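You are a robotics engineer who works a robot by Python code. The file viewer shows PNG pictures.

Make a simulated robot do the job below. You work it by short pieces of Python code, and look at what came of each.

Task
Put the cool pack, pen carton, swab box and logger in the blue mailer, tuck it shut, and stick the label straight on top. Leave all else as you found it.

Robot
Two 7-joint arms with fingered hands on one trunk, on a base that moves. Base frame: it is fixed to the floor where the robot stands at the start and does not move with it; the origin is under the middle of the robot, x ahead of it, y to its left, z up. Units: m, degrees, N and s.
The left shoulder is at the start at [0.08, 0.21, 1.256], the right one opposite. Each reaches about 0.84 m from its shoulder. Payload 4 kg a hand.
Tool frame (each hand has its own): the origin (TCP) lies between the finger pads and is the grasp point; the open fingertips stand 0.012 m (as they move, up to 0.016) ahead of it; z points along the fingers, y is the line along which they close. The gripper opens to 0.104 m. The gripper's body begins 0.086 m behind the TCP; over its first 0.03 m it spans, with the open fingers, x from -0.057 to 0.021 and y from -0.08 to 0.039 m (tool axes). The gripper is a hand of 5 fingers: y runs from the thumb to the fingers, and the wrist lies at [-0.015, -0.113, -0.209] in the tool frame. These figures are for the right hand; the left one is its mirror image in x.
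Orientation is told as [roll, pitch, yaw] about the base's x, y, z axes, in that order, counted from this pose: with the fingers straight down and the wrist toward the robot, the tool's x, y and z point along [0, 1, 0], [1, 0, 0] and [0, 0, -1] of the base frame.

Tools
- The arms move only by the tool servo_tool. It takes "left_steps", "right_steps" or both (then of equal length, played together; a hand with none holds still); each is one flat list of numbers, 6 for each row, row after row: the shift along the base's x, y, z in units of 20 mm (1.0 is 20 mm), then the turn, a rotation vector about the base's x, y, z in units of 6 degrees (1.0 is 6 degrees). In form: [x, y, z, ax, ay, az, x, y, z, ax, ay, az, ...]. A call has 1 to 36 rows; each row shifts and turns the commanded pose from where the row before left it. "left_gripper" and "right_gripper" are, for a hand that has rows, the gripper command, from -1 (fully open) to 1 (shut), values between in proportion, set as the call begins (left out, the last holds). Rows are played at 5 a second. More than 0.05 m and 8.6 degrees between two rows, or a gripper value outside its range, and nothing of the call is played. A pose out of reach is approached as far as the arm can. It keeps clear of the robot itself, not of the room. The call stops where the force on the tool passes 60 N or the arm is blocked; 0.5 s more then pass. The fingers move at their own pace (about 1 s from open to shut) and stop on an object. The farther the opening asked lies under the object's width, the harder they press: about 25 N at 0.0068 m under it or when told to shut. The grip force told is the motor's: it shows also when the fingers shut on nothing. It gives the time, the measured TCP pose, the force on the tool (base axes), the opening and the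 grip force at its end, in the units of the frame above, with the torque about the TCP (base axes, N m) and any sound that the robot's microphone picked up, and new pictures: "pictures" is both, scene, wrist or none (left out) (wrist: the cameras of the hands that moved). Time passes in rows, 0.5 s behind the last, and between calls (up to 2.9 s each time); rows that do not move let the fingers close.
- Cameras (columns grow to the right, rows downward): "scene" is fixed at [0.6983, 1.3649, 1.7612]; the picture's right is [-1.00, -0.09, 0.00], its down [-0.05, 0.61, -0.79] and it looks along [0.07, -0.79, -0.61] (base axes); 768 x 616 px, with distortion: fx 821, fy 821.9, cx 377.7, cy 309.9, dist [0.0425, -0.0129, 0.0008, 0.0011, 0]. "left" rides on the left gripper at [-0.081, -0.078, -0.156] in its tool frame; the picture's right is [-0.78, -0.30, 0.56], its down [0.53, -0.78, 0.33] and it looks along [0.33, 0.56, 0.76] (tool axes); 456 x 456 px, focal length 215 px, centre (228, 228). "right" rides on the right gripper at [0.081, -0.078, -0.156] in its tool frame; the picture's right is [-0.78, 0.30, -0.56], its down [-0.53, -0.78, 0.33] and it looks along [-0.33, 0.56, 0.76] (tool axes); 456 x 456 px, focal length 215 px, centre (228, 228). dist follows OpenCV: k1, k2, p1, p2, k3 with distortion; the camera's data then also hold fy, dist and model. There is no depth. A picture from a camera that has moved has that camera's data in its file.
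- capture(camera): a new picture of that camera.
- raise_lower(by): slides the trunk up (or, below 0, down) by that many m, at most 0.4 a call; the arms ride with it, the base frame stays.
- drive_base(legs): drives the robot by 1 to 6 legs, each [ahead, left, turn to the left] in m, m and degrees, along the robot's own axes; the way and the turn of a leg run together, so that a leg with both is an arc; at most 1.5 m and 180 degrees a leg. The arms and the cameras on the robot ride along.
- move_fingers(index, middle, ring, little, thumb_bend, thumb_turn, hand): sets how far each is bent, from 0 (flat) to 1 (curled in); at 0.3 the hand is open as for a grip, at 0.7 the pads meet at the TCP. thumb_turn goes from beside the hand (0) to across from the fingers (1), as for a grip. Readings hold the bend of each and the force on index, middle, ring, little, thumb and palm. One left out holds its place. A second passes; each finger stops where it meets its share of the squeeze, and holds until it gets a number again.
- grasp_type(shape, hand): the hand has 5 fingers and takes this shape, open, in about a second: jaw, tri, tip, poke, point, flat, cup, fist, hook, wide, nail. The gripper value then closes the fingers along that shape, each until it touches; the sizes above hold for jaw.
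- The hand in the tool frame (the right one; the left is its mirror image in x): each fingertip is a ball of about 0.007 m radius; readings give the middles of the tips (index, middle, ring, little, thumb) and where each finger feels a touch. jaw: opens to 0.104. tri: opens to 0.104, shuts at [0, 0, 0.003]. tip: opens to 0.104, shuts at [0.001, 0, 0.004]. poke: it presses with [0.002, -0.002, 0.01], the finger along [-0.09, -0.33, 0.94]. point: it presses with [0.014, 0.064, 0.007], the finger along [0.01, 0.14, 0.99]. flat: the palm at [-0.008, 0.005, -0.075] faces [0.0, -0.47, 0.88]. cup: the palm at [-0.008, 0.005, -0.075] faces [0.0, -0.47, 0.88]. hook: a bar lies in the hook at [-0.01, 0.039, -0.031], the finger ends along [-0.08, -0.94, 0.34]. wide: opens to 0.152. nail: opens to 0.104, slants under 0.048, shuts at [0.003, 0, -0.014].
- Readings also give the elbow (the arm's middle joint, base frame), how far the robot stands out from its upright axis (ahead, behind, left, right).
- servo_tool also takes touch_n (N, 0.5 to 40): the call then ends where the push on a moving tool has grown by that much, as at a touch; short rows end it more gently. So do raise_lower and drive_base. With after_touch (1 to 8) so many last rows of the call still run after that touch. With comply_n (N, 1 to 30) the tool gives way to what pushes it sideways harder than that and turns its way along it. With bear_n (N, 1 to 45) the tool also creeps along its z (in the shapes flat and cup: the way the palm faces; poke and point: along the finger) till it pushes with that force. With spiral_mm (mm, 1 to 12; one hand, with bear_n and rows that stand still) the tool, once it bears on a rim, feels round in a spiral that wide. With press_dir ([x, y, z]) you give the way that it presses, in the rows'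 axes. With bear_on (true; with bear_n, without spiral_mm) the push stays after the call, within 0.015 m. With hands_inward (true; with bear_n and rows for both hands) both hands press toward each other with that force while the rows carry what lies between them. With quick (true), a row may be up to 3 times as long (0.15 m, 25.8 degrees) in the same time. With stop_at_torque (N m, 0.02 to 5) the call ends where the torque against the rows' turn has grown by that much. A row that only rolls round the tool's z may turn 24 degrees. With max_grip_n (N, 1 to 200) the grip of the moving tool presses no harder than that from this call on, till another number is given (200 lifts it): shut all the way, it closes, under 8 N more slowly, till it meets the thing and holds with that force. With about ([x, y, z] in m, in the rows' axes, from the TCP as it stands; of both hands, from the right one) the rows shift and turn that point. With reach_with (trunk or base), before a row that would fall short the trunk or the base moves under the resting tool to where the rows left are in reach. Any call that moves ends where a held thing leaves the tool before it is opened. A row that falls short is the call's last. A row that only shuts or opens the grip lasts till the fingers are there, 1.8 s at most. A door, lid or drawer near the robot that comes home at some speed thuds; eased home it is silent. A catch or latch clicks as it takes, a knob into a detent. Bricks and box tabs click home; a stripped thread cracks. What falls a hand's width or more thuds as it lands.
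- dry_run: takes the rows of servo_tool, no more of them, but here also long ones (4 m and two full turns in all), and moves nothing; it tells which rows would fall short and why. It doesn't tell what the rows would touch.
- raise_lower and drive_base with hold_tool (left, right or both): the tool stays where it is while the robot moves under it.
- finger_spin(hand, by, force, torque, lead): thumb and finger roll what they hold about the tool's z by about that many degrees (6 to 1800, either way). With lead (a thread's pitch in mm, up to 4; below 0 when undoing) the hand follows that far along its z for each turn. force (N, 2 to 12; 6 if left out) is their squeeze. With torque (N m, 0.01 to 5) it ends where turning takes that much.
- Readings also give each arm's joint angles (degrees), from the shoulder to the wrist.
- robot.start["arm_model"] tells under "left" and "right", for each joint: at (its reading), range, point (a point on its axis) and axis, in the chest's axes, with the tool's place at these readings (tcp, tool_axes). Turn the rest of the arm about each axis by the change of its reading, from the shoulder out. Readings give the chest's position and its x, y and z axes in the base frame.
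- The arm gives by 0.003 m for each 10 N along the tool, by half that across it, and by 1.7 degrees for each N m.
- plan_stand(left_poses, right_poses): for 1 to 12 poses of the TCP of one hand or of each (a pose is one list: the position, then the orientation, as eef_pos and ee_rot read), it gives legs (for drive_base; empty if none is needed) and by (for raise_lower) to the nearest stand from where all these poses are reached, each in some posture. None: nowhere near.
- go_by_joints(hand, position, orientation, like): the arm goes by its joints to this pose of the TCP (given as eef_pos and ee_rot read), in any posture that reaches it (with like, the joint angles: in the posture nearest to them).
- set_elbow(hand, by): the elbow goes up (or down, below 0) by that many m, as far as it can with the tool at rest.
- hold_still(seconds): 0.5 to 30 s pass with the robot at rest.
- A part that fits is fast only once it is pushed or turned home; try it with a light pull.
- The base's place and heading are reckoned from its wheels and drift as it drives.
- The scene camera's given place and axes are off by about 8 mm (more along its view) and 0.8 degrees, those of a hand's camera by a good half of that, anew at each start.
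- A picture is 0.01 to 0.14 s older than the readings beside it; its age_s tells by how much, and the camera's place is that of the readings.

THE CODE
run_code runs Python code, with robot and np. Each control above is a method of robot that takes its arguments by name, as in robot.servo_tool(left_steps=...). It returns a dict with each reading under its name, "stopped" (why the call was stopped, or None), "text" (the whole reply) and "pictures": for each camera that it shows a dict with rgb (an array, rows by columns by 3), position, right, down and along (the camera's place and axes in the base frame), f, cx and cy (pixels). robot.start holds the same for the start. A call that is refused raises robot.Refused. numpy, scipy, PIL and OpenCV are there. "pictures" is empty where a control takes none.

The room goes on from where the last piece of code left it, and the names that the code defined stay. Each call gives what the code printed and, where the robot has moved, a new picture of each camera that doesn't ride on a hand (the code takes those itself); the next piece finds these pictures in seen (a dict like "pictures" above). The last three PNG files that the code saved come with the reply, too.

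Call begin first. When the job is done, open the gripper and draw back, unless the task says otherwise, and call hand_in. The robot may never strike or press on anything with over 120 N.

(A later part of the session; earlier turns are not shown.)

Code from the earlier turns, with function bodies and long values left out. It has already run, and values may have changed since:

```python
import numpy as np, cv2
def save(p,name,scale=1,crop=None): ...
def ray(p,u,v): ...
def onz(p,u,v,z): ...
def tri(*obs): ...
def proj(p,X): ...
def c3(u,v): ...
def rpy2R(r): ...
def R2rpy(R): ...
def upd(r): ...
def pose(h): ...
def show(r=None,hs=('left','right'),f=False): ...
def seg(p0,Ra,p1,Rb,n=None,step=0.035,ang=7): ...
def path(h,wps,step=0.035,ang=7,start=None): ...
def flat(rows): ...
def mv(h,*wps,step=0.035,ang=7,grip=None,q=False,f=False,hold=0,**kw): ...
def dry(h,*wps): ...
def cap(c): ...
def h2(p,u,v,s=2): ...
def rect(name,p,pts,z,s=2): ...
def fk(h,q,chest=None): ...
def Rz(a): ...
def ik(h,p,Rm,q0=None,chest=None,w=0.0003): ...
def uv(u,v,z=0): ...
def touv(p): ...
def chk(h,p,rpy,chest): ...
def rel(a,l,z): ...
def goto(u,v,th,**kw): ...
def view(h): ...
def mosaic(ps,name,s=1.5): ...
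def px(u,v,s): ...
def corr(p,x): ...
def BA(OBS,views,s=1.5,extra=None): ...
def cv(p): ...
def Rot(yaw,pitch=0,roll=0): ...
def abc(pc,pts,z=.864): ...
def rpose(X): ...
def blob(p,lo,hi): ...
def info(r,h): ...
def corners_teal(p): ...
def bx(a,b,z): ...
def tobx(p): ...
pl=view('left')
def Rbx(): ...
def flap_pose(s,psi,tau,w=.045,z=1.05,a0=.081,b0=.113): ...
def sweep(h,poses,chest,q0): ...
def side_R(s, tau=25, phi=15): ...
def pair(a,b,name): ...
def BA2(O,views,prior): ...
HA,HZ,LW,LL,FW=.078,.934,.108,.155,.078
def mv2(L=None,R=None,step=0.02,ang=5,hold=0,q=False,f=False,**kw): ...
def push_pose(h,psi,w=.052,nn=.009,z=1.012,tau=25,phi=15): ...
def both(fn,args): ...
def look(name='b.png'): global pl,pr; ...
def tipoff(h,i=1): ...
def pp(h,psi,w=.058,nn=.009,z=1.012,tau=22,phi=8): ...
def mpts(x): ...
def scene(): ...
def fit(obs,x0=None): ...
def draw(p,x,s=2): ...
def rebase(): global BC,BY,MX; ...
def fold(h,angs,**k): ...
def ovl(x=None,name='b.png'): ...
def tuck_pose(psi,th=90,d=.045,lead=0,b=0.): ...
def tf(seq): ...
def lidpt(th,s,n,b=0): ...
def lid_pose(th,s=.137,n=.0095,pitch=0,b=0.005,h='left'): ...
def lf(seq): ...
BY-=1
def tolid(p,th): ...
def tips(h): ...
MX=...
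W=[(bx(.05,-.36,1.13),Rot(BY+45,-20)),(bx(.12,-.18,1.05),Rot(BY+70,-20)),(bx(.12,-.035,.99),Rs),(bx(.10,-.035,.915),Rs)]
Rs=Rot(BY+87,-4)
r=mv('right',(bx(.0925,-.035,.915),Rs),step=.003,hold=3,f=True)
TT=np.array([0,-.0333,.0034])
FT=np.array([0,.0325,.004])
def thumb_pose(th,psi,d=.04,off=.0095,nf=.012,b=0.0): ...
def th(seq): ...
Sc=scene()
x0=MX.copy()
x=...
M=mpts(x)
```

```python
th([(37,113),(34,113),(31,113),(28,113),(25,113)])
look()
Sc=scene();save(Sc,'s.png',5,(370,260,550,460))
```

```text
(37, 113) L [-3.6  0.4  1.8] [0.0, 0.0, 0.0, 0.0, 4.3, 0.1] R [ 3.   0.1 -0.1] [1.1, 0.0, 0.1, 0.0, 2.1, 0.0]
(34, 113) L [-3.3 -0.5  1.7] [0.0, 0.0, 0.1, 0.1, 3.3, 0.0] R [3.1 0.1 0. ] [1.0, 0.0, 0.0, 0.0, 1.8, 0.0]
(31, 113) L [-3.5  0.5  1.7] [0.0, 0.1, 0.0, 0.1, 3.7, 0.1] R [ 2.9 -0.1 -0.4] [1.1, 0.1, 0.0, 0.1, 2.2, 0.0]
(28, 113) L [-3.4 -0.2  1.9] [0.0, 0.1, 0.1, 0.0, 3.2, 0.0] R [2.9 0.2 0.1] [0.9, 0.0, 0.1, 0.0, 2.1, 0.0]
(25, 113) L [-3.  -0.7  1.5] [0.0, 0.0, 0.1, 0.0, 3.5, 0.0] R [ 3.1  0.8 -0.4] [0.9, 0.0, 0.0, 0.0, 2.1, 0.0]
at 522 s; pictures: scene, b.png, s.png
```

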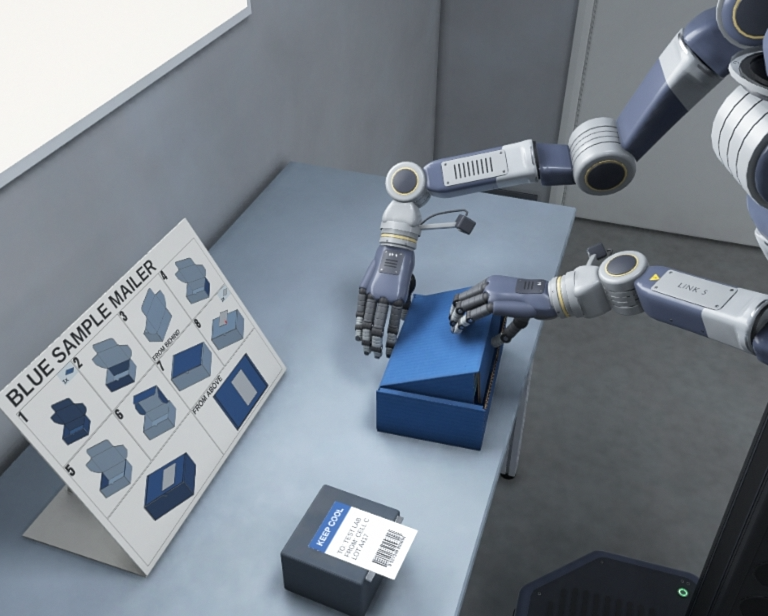

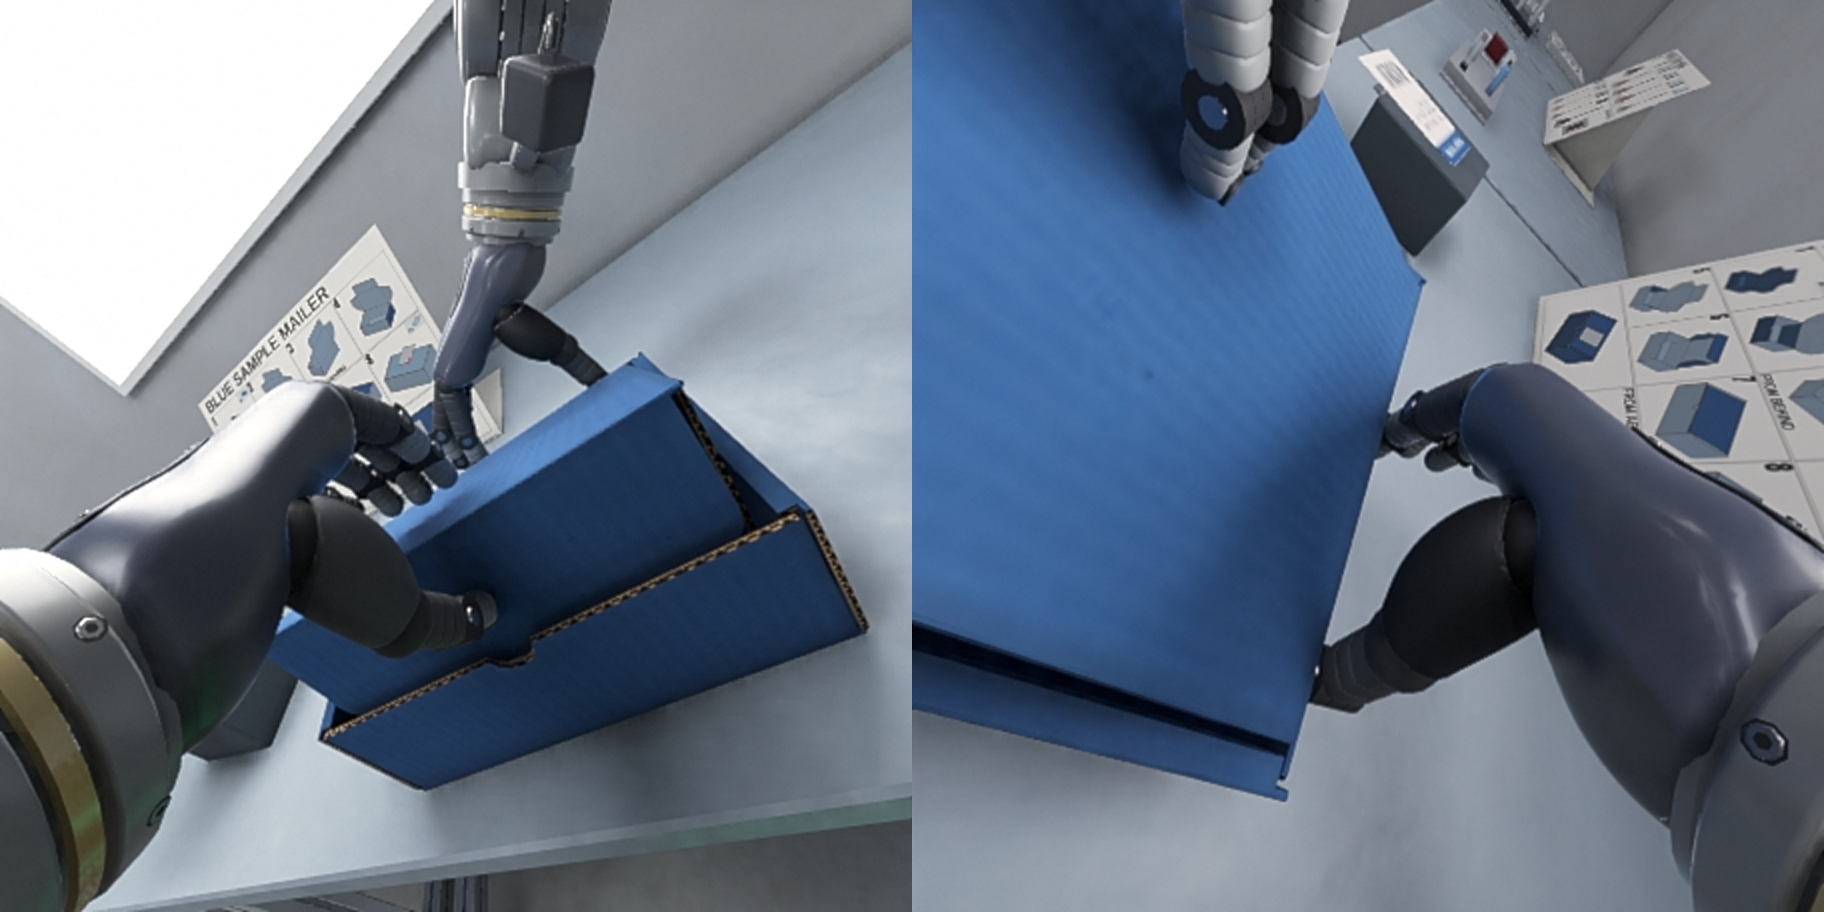

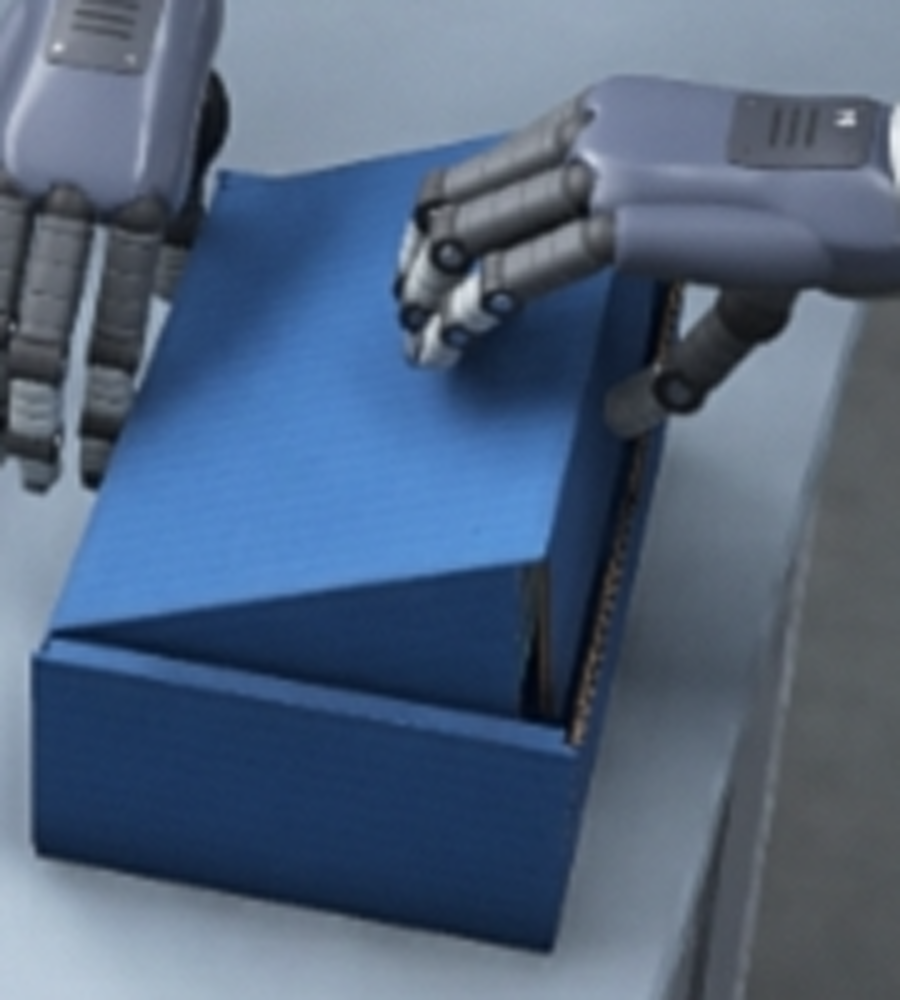

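```python
lf([(21.5,.125,.011,-27,.011),(20,.132,.0095,-18,.011),(19,.135,.0095,3,.011)])
lf([(14,.136,.0095,3,.011),(10,.137,.0095,3,.011),(6,.138,.0095,3,.011),(3,.138,.0095,3,.011),(1,.138,.0095,3,.011)])
print(tobx(tips('left')[1]))
look()
Sc=scene();save(Sc,'s.png',5,(370,260,550,460))
```

```text
(21.5, 0.125, 0.011, -27, 0.011) [1.  0.2 1.1] [0.9, 0.7, 0.0, 0.0, 0.0, 0.0] [[-0.0056, 0.0291, 0.0083], [0.0114, 0.0276, 0.0077]]
(20, 0.132, 0.0095, -18, 0.011) [1.3 0.3 1.8] [0.1, 1.8, 0.1, 0.0, 0.0, 0.0] [[0.0147, 0.0308, 0.0116]]
(19, 0.135, 0.0095, 3, 0.011) [-0.   0.1  0.1] [0.0, 0.0, 0.1, 0.0, 0.0, 0.1] []
(14, 0.136, 0.0095, 3, 0.011) [ 0.5 -0.2  1.5] [0.0, 1.5, 0.0, 0.0, 0.1, 0.1] [[0.0112, 0.0317, 0.0126]]
(10, 0.137, 0.0095, 3, 0.011) [ 0.6 -0.6  1.3] [0.0, 1.4, 0.0, 0.0, 0.0, 0.0] [[0.0083, 0.0309, 0.012]]
(6, 0.138, 0.0095, 3, 0.011) [ 0.2 -0.4  0.8] [0.0, 0.0, 0.0, 0.0, 0.0, 0.0] []
(3, 0.138, 0.0095, 3, 0.011) [0.2 0.3 1.2] [0.0, 1.0, 0.1, 0.0, 0.1, 0.0] [[0.0083, 0.0305, 0.0112]]
(1, 0.138, 0.0095, 3, 0.011) [0.4 0.7 1.3] [0.0, 0.1, 0.1, 0.0, 0.0, 0.1] []
[-0.0602  0.0095  0.9465]
at 537 s; pictures: scene, b.png, s.png
```

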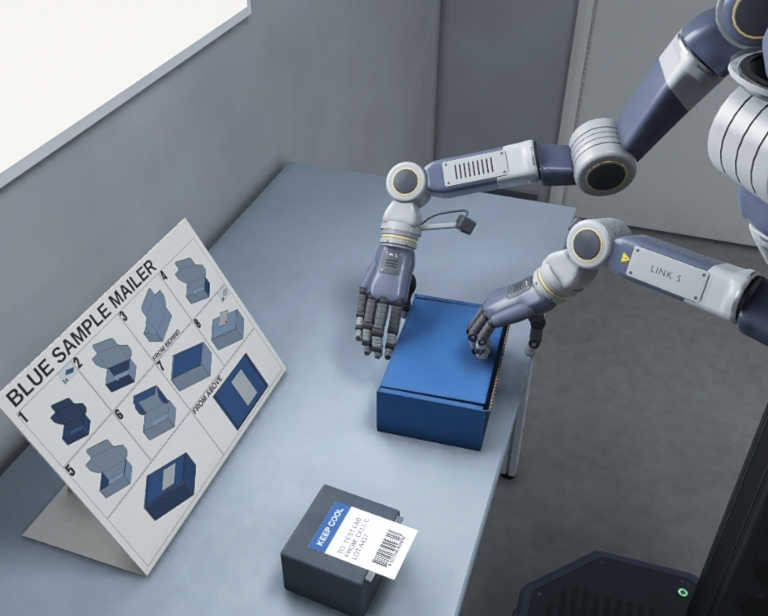

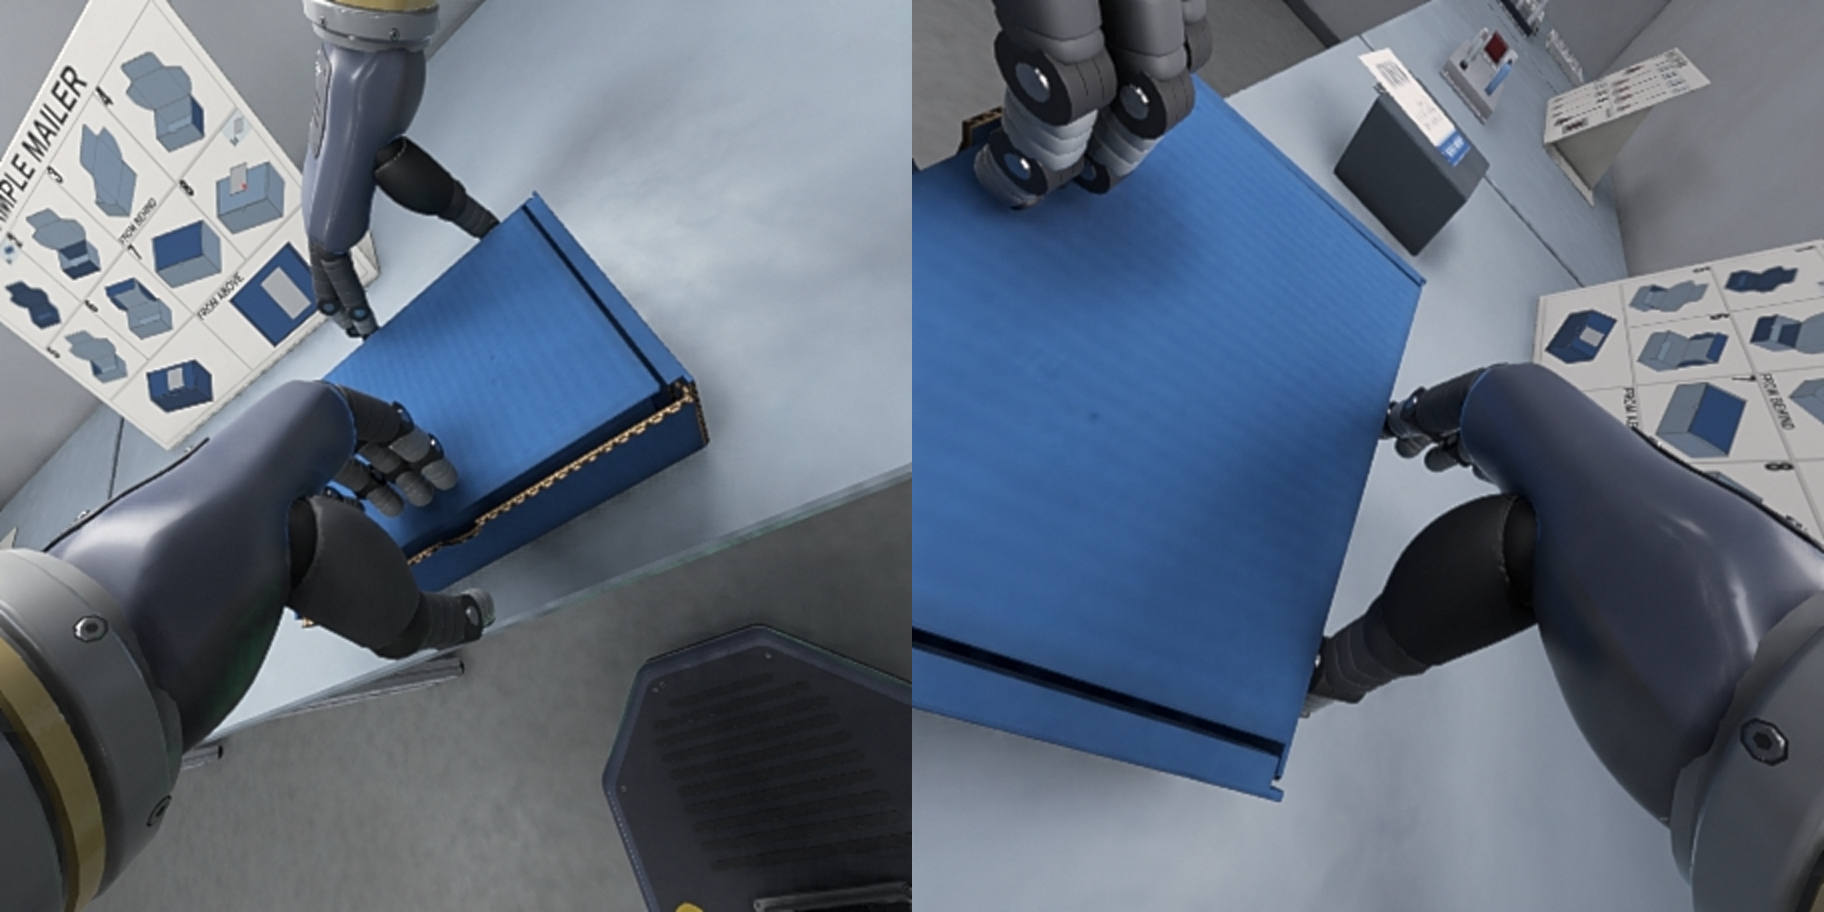

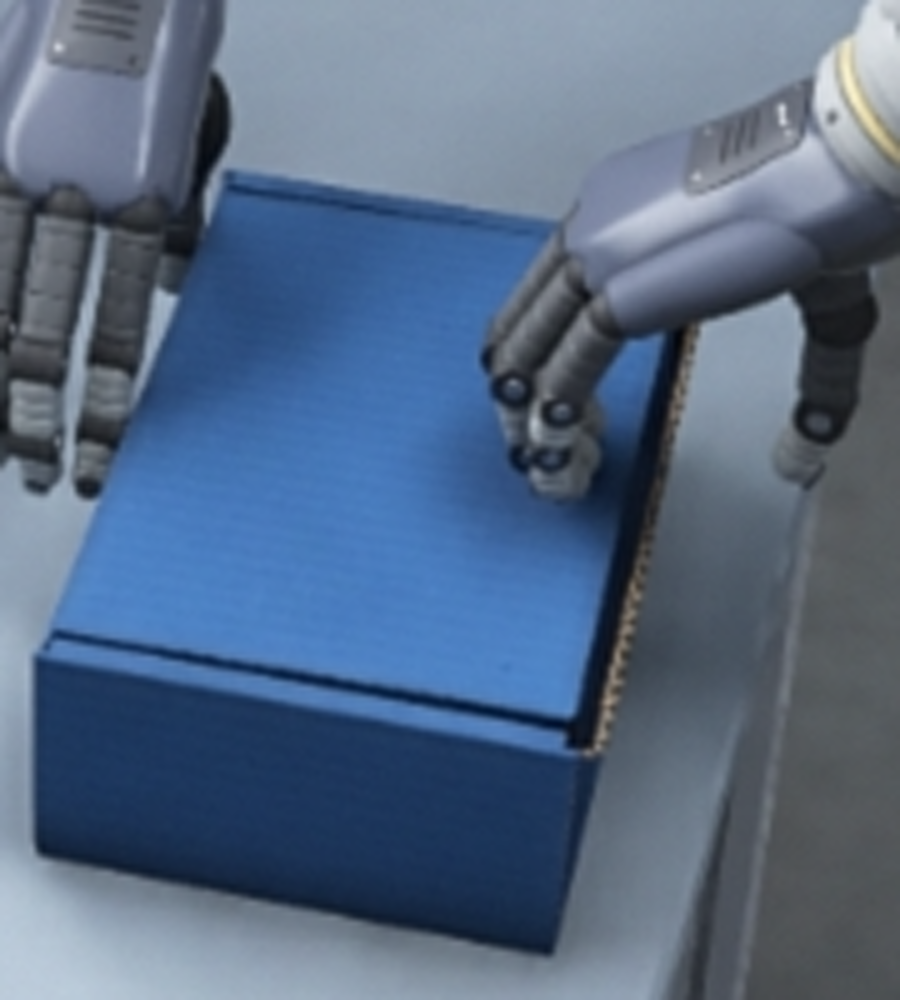

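```python
p0,_=pose('left')
r=mv('left',(p0+[0,0,-.012],None),step=.002,touch_n=5,f=True);info(r,'left')
r=mv('left',hold=6,f=True);info(r,'left')
print(tobx(tips('left')[1]))
Sc=scene();save(Sc,'s0.png',5,(370,260,550,460))
p0,_=pose('left')
r=mv('left',(p0+[0,0,.02],None),step=.004,hold=5,f=True)
r=mv('left',(p0+[0,0,.07],None),step=.015,hold=5)
look()
Sc=scene();save(Sc,'s.png',5,(370,260,550,460))
```

```text
STOPPED: stopped in row 7 (left hand): the force on the tool changed by as much as was asked; the commanded pose now lies on the row's line, as far along as the tool got
  | left joints allow a turn about the tool's z of: [250.0, 0.0]
  | stopped in row 7 (left hand): the force on the tool changed by as much as was asked; the commanded pose now lies on the row's line, as far along as the tool got
left pos [0.5784, 0.4068, 0.9449] rot [-0.1, 2.8, -8.7] F [0.2, 0.4, 3.3] w 0.0508 gf 0.1 elb [0.2406, 0.6238, 1.1728] q [37.0, -27.8, -65.8, 96.2, -46.1, -56.1, 39.0]
   ff [2.5, 0.0, 0.0, 0.1, 0.0, 0.1] bend [0.5, 0.5, 0.5, 0.5, 0.51, 1.0] tips [[-0.0057, 0.0316, 0.0038], [0.011, 0.0329, 0.0037], [0.0266, 0.0338, 0.0004], [0.0434, 0.0342, -0.0118], [0.0003, -0.0336, 0.0028]]
   mean None torque [-0.06, -0.07, 0.02] touch [[-0.01, 0.0334, 0.0123], None, None, None, None]
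  | left joints allow a turn about the tool's z of: [250.0, 0.0]
left pos [0.578, 0.4064, 0.9444] rot [-0.1, 2.8, -8.7] F [-0.2, -0.1, 2.9] w 0.0513 gf 0.0 elb [0.2406, 0.6238, 1.1728] q [37.0, -27.8, -65.8, 96.1, -46.1, -56.1, 39.0]
   ff [1.0, 1.0, 0.0, 0.1, 0.1, 0.0] bend [0.51, 0.5, 0.5, 0.5, 0.51, 1.0] tips [[-0.0066, 0.034, 0.0045], [0.011, 0.0329, 0.0037], [0.0266, 0.0338, 0.0004], [0.0434, 0.0342, -0.0118], [0.0003, -0.0336, 0.0028]]
   mean [0.12, -0.05, 2.27] torque [0.01, -0.04, -0.06] touch [[-0.0091, 0.0341, 0.0116], [0.0075, 0.0319, 0.0123], None, None, None]
[-0.0603  0.0099  0.9391]
  | left joints allow a turn about the tool's z of: [250.0, 0.0]
left pos [0.5774, 0.4064, 0.9656] rot [-0.1, 2.9, -8.7] F [-0.2, 0.2, 0.3] w 0.0506 gf 0.0 elb [0.2382, 0.6241, 1.1701] q [37.5, -28.3, -67.5, 99.6, -45.7, -59.5, 36.9]
   ff [0.1, 0.1, 0.1, 0.0, 0.0, 0.1] bend [0.5, 0.5, 0.5, 0.5, 0.51, 1.0] tips [[-0.0067, 0.0313, 0.0046], [0.011, 0.0329, 0.0037], [0.0266, 0.0338, 0.0004], [0.0434, 0.0342, -0.0118], [0.0003, -0.0336, 0.0028]]
  | left joints allow a turn about the tool's z of: [260.0, 0.0]
left pos [0.5767, 0.407, 1.0133] rot [-0.1, 2.9, -8.7] F [0.3, -0.5, 0.5] w 0.0506 gf 0.0 elb [0.242, 0.6208, 1.1677] q [39.4, -28.0, -73.8, 107.4, -45.4, -68.8, 33.6]
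at 544 s; pictures: scene, s0.png, b.png, s.png
```

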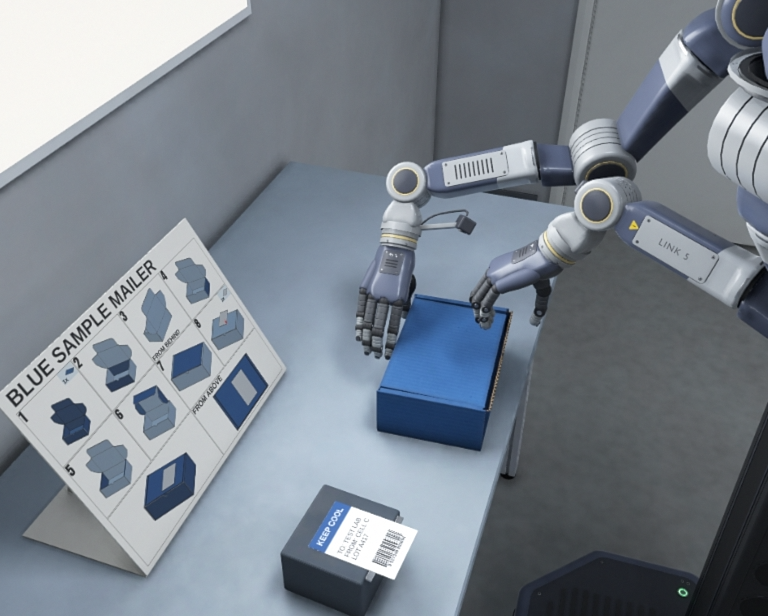

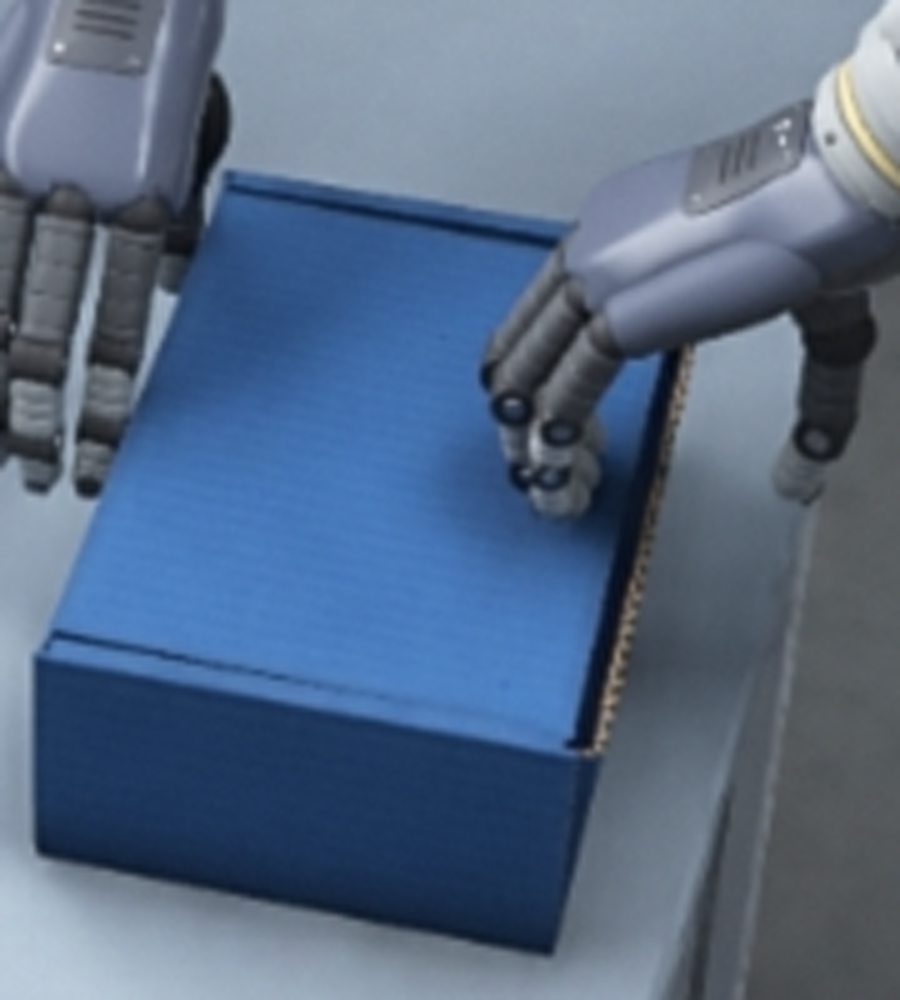

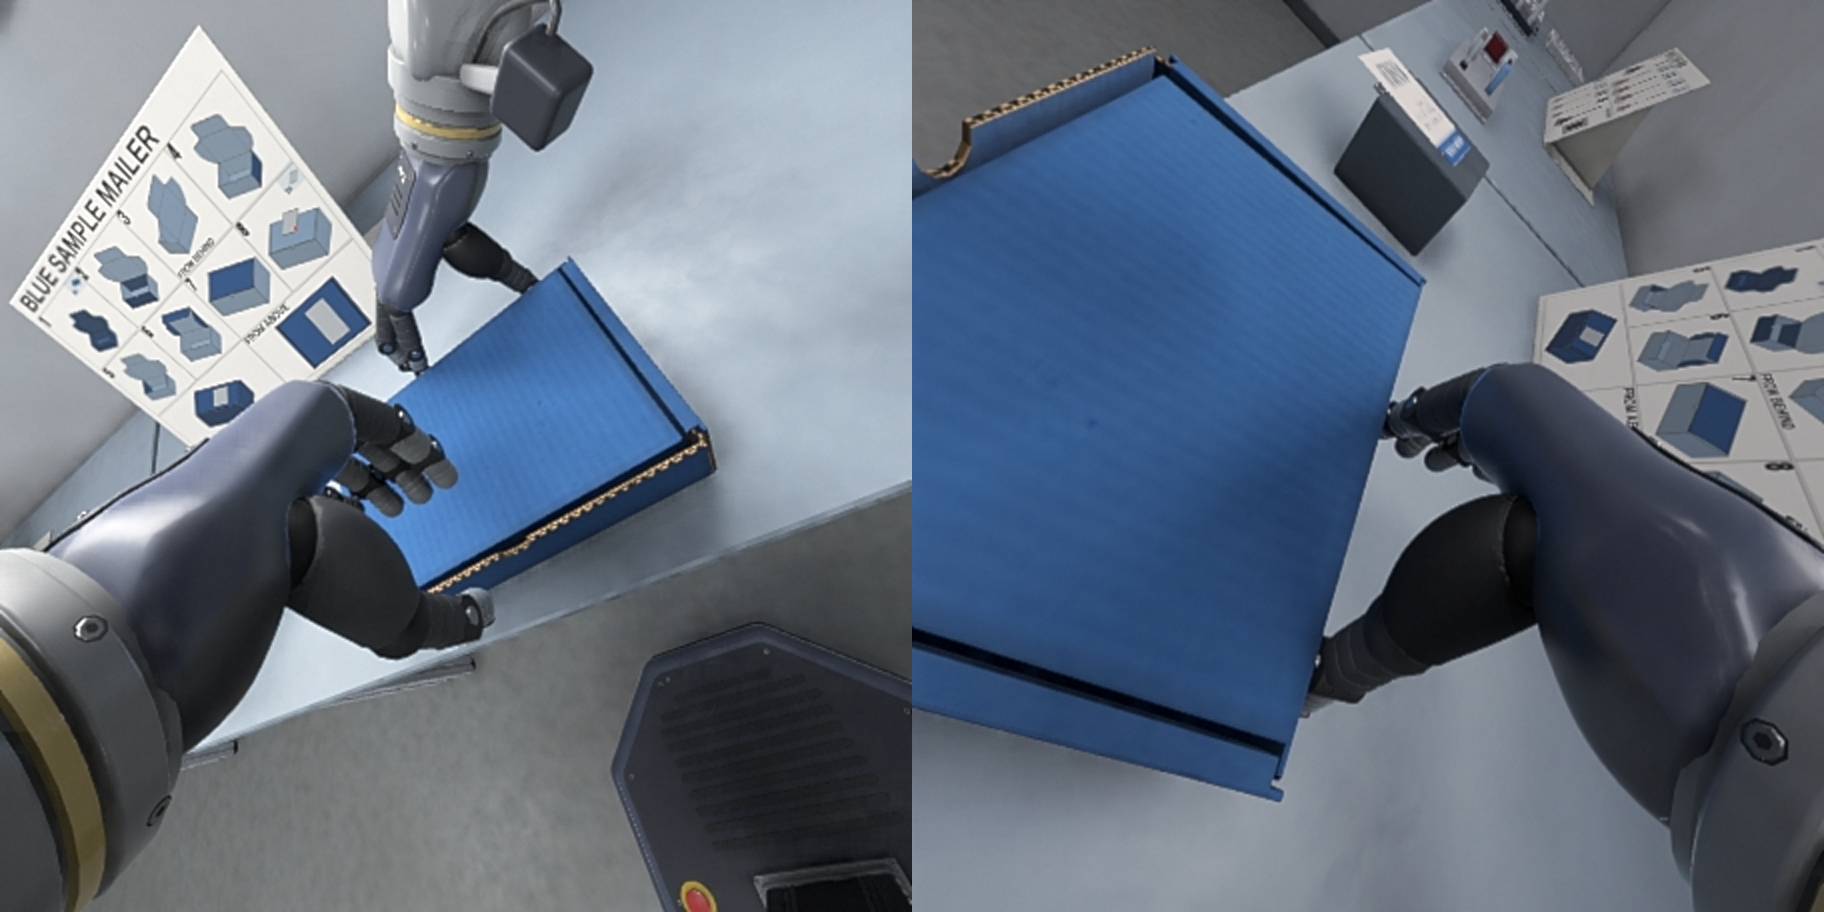

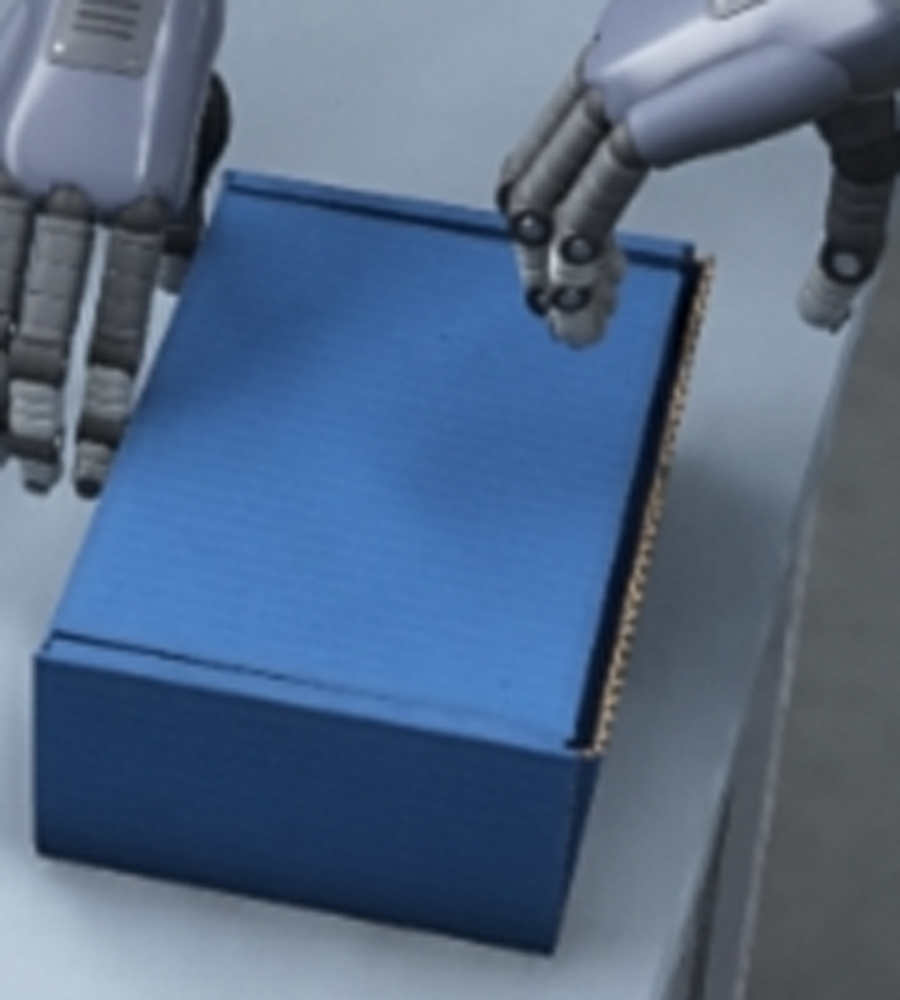

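```python
def tp(a,z,b=.03,pitch=-33):
    Rm=Rot(BY,pitch);return bx(a,b,z)-Rm@TT,Rm
mv('left',tp(-.105,.97),tp(-.102,.916),step=.012,q=True)
for a in (-.094,-.090,-.087,-.084):
    r=mv('left',tp(a,.916),step=.002,hold=4,q=True)
    F=Rz(-BY)@r['left_mean force'];print(a,tobx(tips('left')[4]),F.round(1),r['left_finger forces'],(Rz(-BY)@r['right_mean force']).round(1))
    if F[0]<-5: break
Sc=scene();save(Sc,'s0.png',5,(370,260,550,460))
mv('left',tp(-.105,.916),step=.003,hold=4,q=True)
look()
Sc=scene();save(Sc,'s.png',5,(370,260,550,460))
```

```text
-0.094 [-0.0936  0.0297  0.9173] [-0.   0.3  0.1] [0.0, 0.0, 0.1, 0.2, 0.1, 0.0] [ 0.3 -0.2  0.1]
-0.09 [-0.0924  0.0302  0.9157] [-2.3  0.1  0.8] [0.0, 0.0, 0.0, 0.0, 1.8, 0.0] [ 0.6 -0.  -0.1]
-0.087 [-0.0906  0.0296  0.915 ] [-4.1  1.2  0.6] [0.0, 0.0, 0.0, 0.1, 4.6, 0.0] [ 2.2 -0.5  0.1]
-0.084 [-0.0857  0.0288  0.9151] [-5.2  1.1 -0.2] [0.1, 0.1, 0.0, 0.1, 4.7, 0.0] [ 3.4 -0.9 -0.5]
at 558 s; pictures: scene, s0.png, b.png, s.png
```

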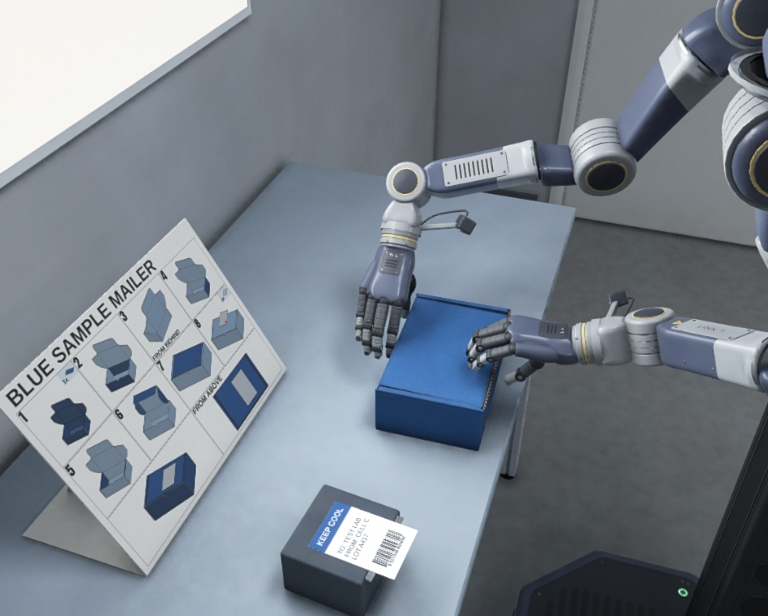

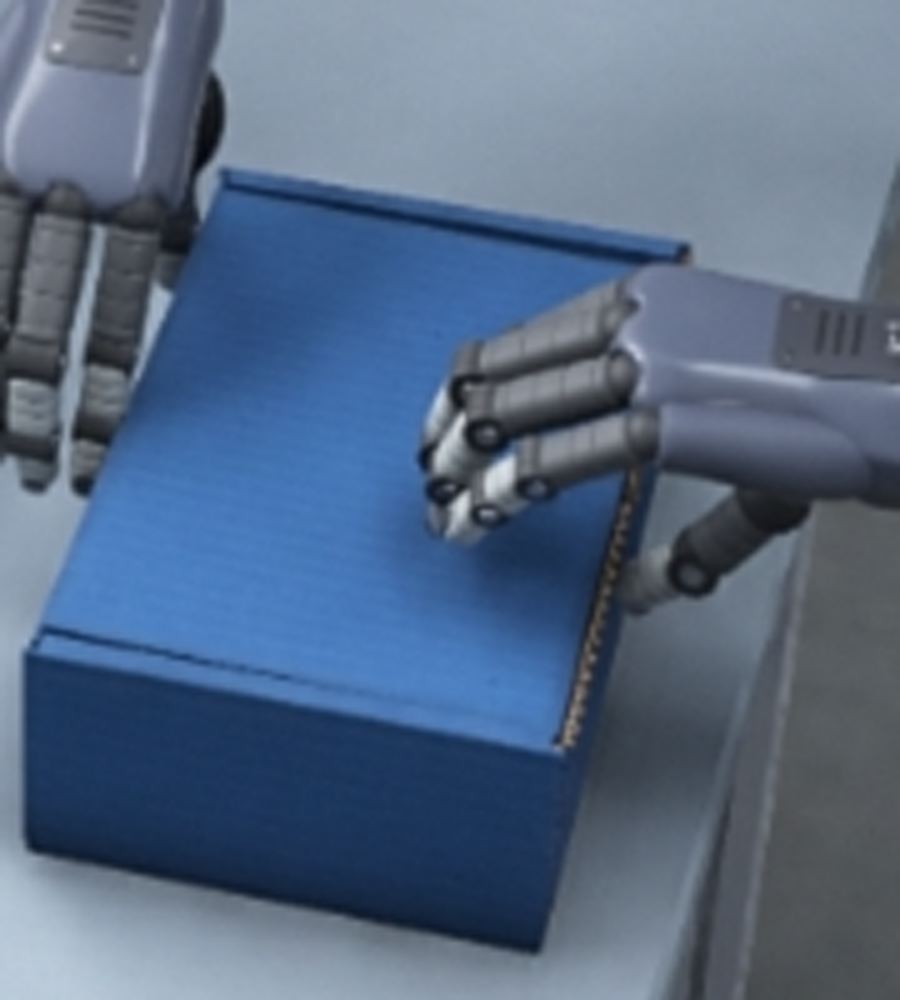

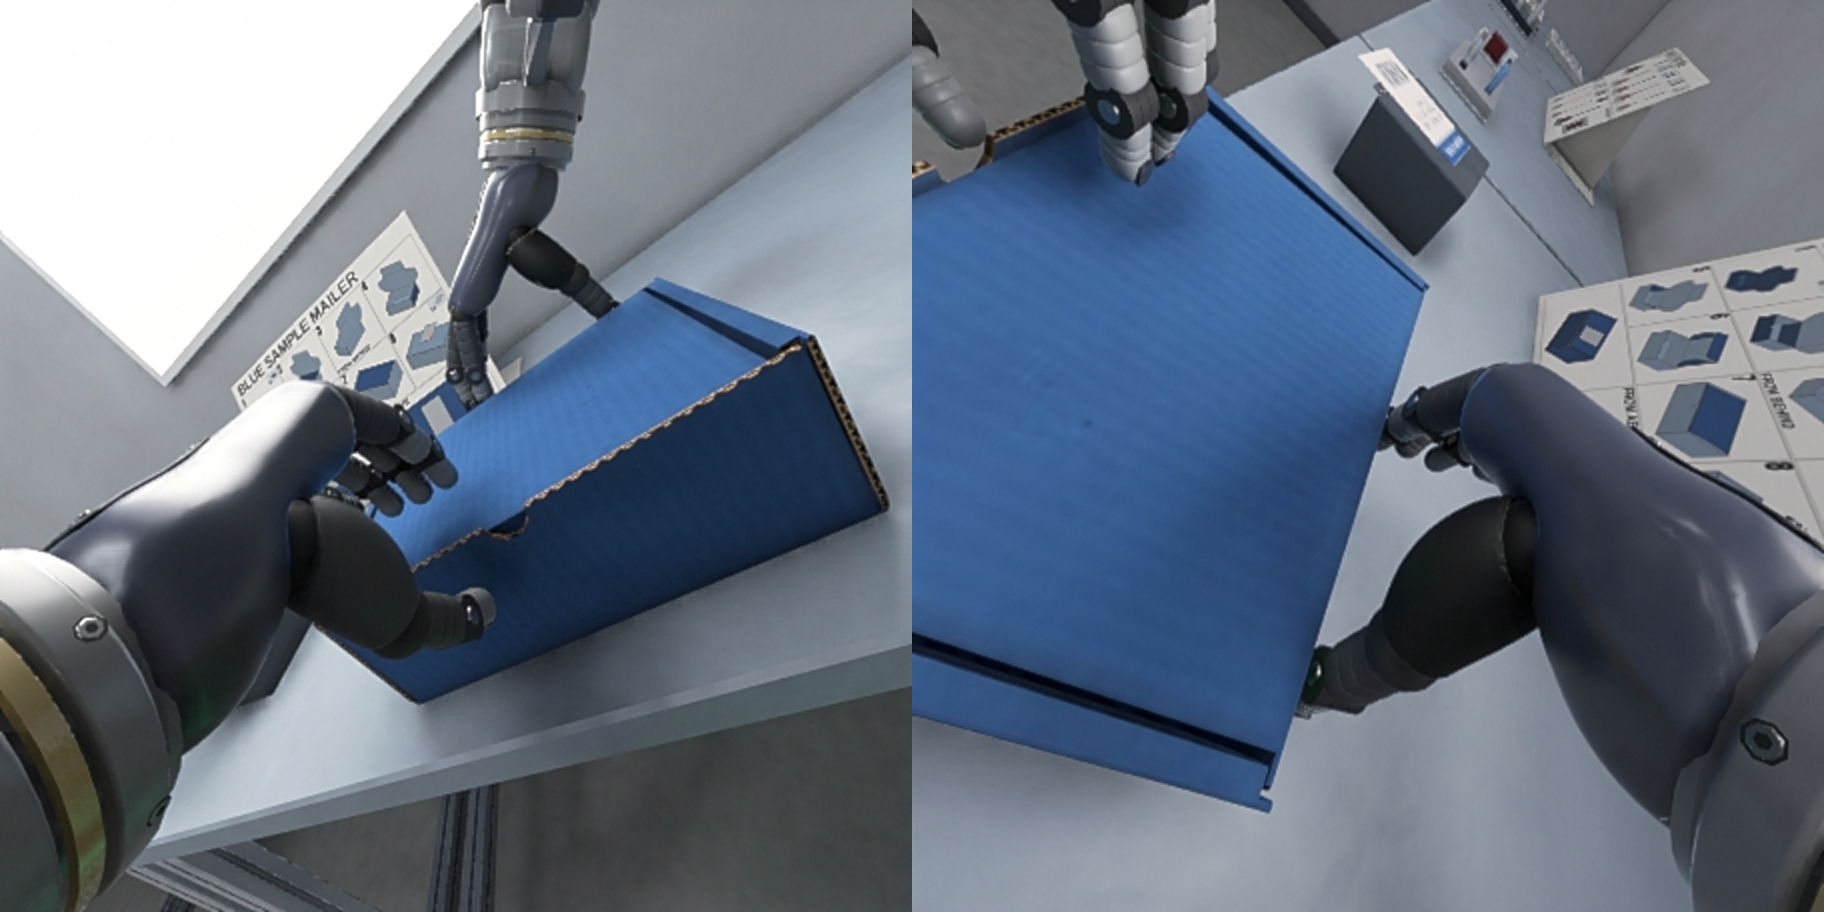

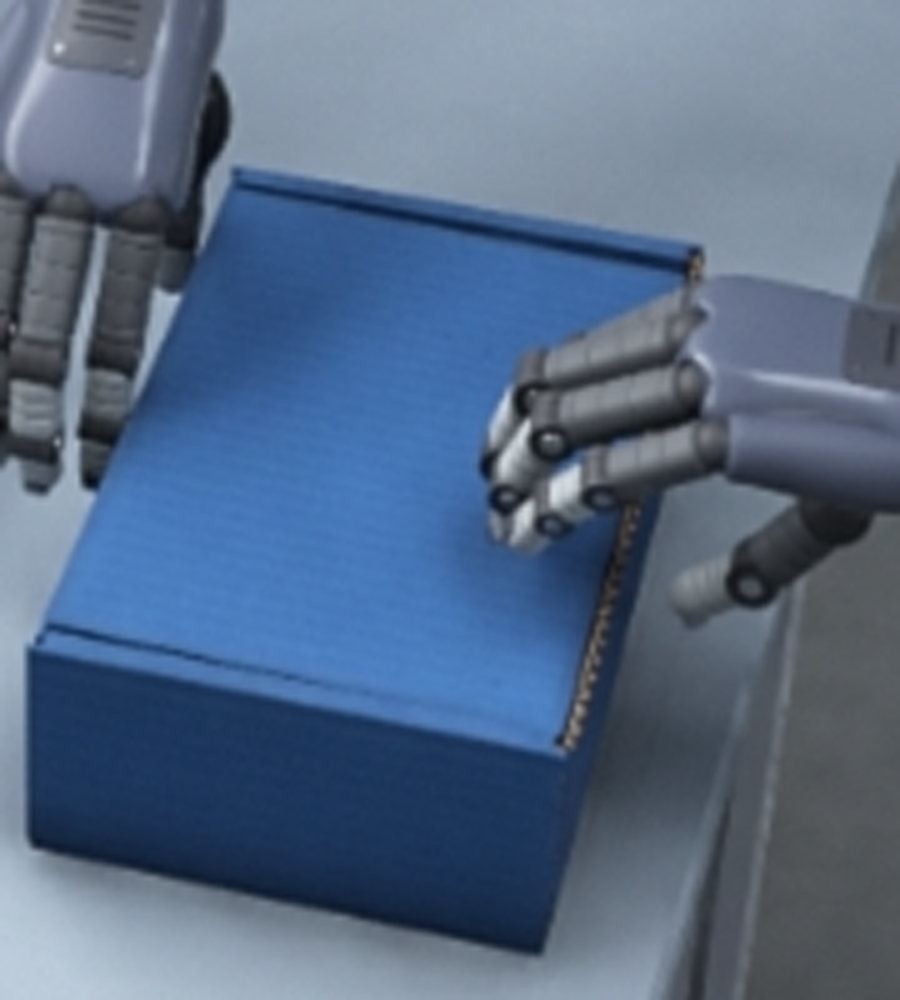

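```python
BY-=0.8
mv('left',tp(-.10,.912,0.0),tp(-.0885,.912,0.0),step=.004,q=True)
d=Rbx()@[.034,0,0]
r=mv2(L=[(pose('left')[0]+d+Rbx()@[.0015,0,0],None)],R=[(pose('right')[0]+d,None)],step=.003,hold=3,f=True)
BC=bx(.035,0,0)
r=mv2(L=[tp(-.11,.915,0),tp(-.12,1.0,0.05)],R=[(bx(.115,-.035,.915),None),(bx(.12,-.06,1.02),None)],step=.012,q=True)
mv('right',(bx(.08,-.2,1.06),Rot(BY+60,-20)),(bx(-.02,-.27,1.05),Rot(BY+45,-15)))
mv('left',(bx(-.12,.16,1.06),Rot(BY-20,-15)),grip=-1)
look()
```

```text
| left joints allow a turn about the tool's z of: [30.0, -140.0]
  | right joints allow a turn about the tool's z of: [170.0, -10.0]
left pos [0.6407, 0.4, 0.9336] rot [0.0, -33.1, -9.7] F [-0.6, -0.2, 0.6] w 0.05 gf 0.0 elb [0.2895, 0.6923, 1.1438] q [10.0, -16.1, -53.3, 76.0, -98.2, -46.3, 103.4]
   ff [0.0, 0.0, 0.0, 0.0, 1.0, 0.1] bend [0.5, 0.5, 0.5, 0.5, 0.52, 1.0] tips [[-0.0067, 0.0313, 0.0046], [0.011, 0.0329, 0.0037], [0.0266, 0.0338, 0.0004], [0.0434, 0.0342, -0.0118], [0.0007, -0.0332, 0.003]]
right pos [0.7891, 0.3389, 0.9169] rot [0.2, -3.9, 78.3] F [-0.1, 0.5, -0.3] w 0.0945 gf 0.0 elb [0.4901, 0.2118, 1.2017] q [0.1, 44.8, -22.7, 25.8, 61.1, -67.9, -96.7]
   ff [0.1, 0.0, 0.0, 0.1, 0.0, 0.0] bend [0.3, 0.3, 0.3, 0.3, 0.35, 0.97] tips [[0.0057, 0.0585, 0.0035], [-0.0114, 0.0589, 0.0041], [-0.0276, 0.0603, 0.0002], [-0.0438, 0.0567, -0.0184], [-0.0001, -0.0597, 0.0013]]
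   mean [-1.72, 0.65, 0.35] torque [-0.04, 0.05, -0.01] touch [None, None, None, None, [-0.0003, -0.0266, 0.0062]]
   mean [0.03, 0.22, 0.02] torque [-0.03, 0.0, 0.02] touch None
  | right joints allow a turn about the tool's z of: [150.0, -150.0]
right pos [0.6412, 0.127, 1.0528] rot [0.0, -15.3, 35.5] F [0.1, -0.4, 0.8] w 0.0945 gf 0.2 elb [0.3188, 0.2294, 1.1337] q [42.9, 11.3, -7.7, 92.7, 53.2, -92.4, -74.3]
  | left joints allow a turn about the tool's z of: [30.0, -110.0]
left pos [0.613, 0.564, 1.0612] rot [-0.2, -15.4, -29.2] F [0.9, 0.0, 0.4] w 0.0974 gf 0.1 elb [0.2506, 0.8584, 1.2338] q [-45.2, -46.0, 20.9, 129.3, -1.0, -34.6, 20.5]
at 573 s; pictures: scene, b.png
```

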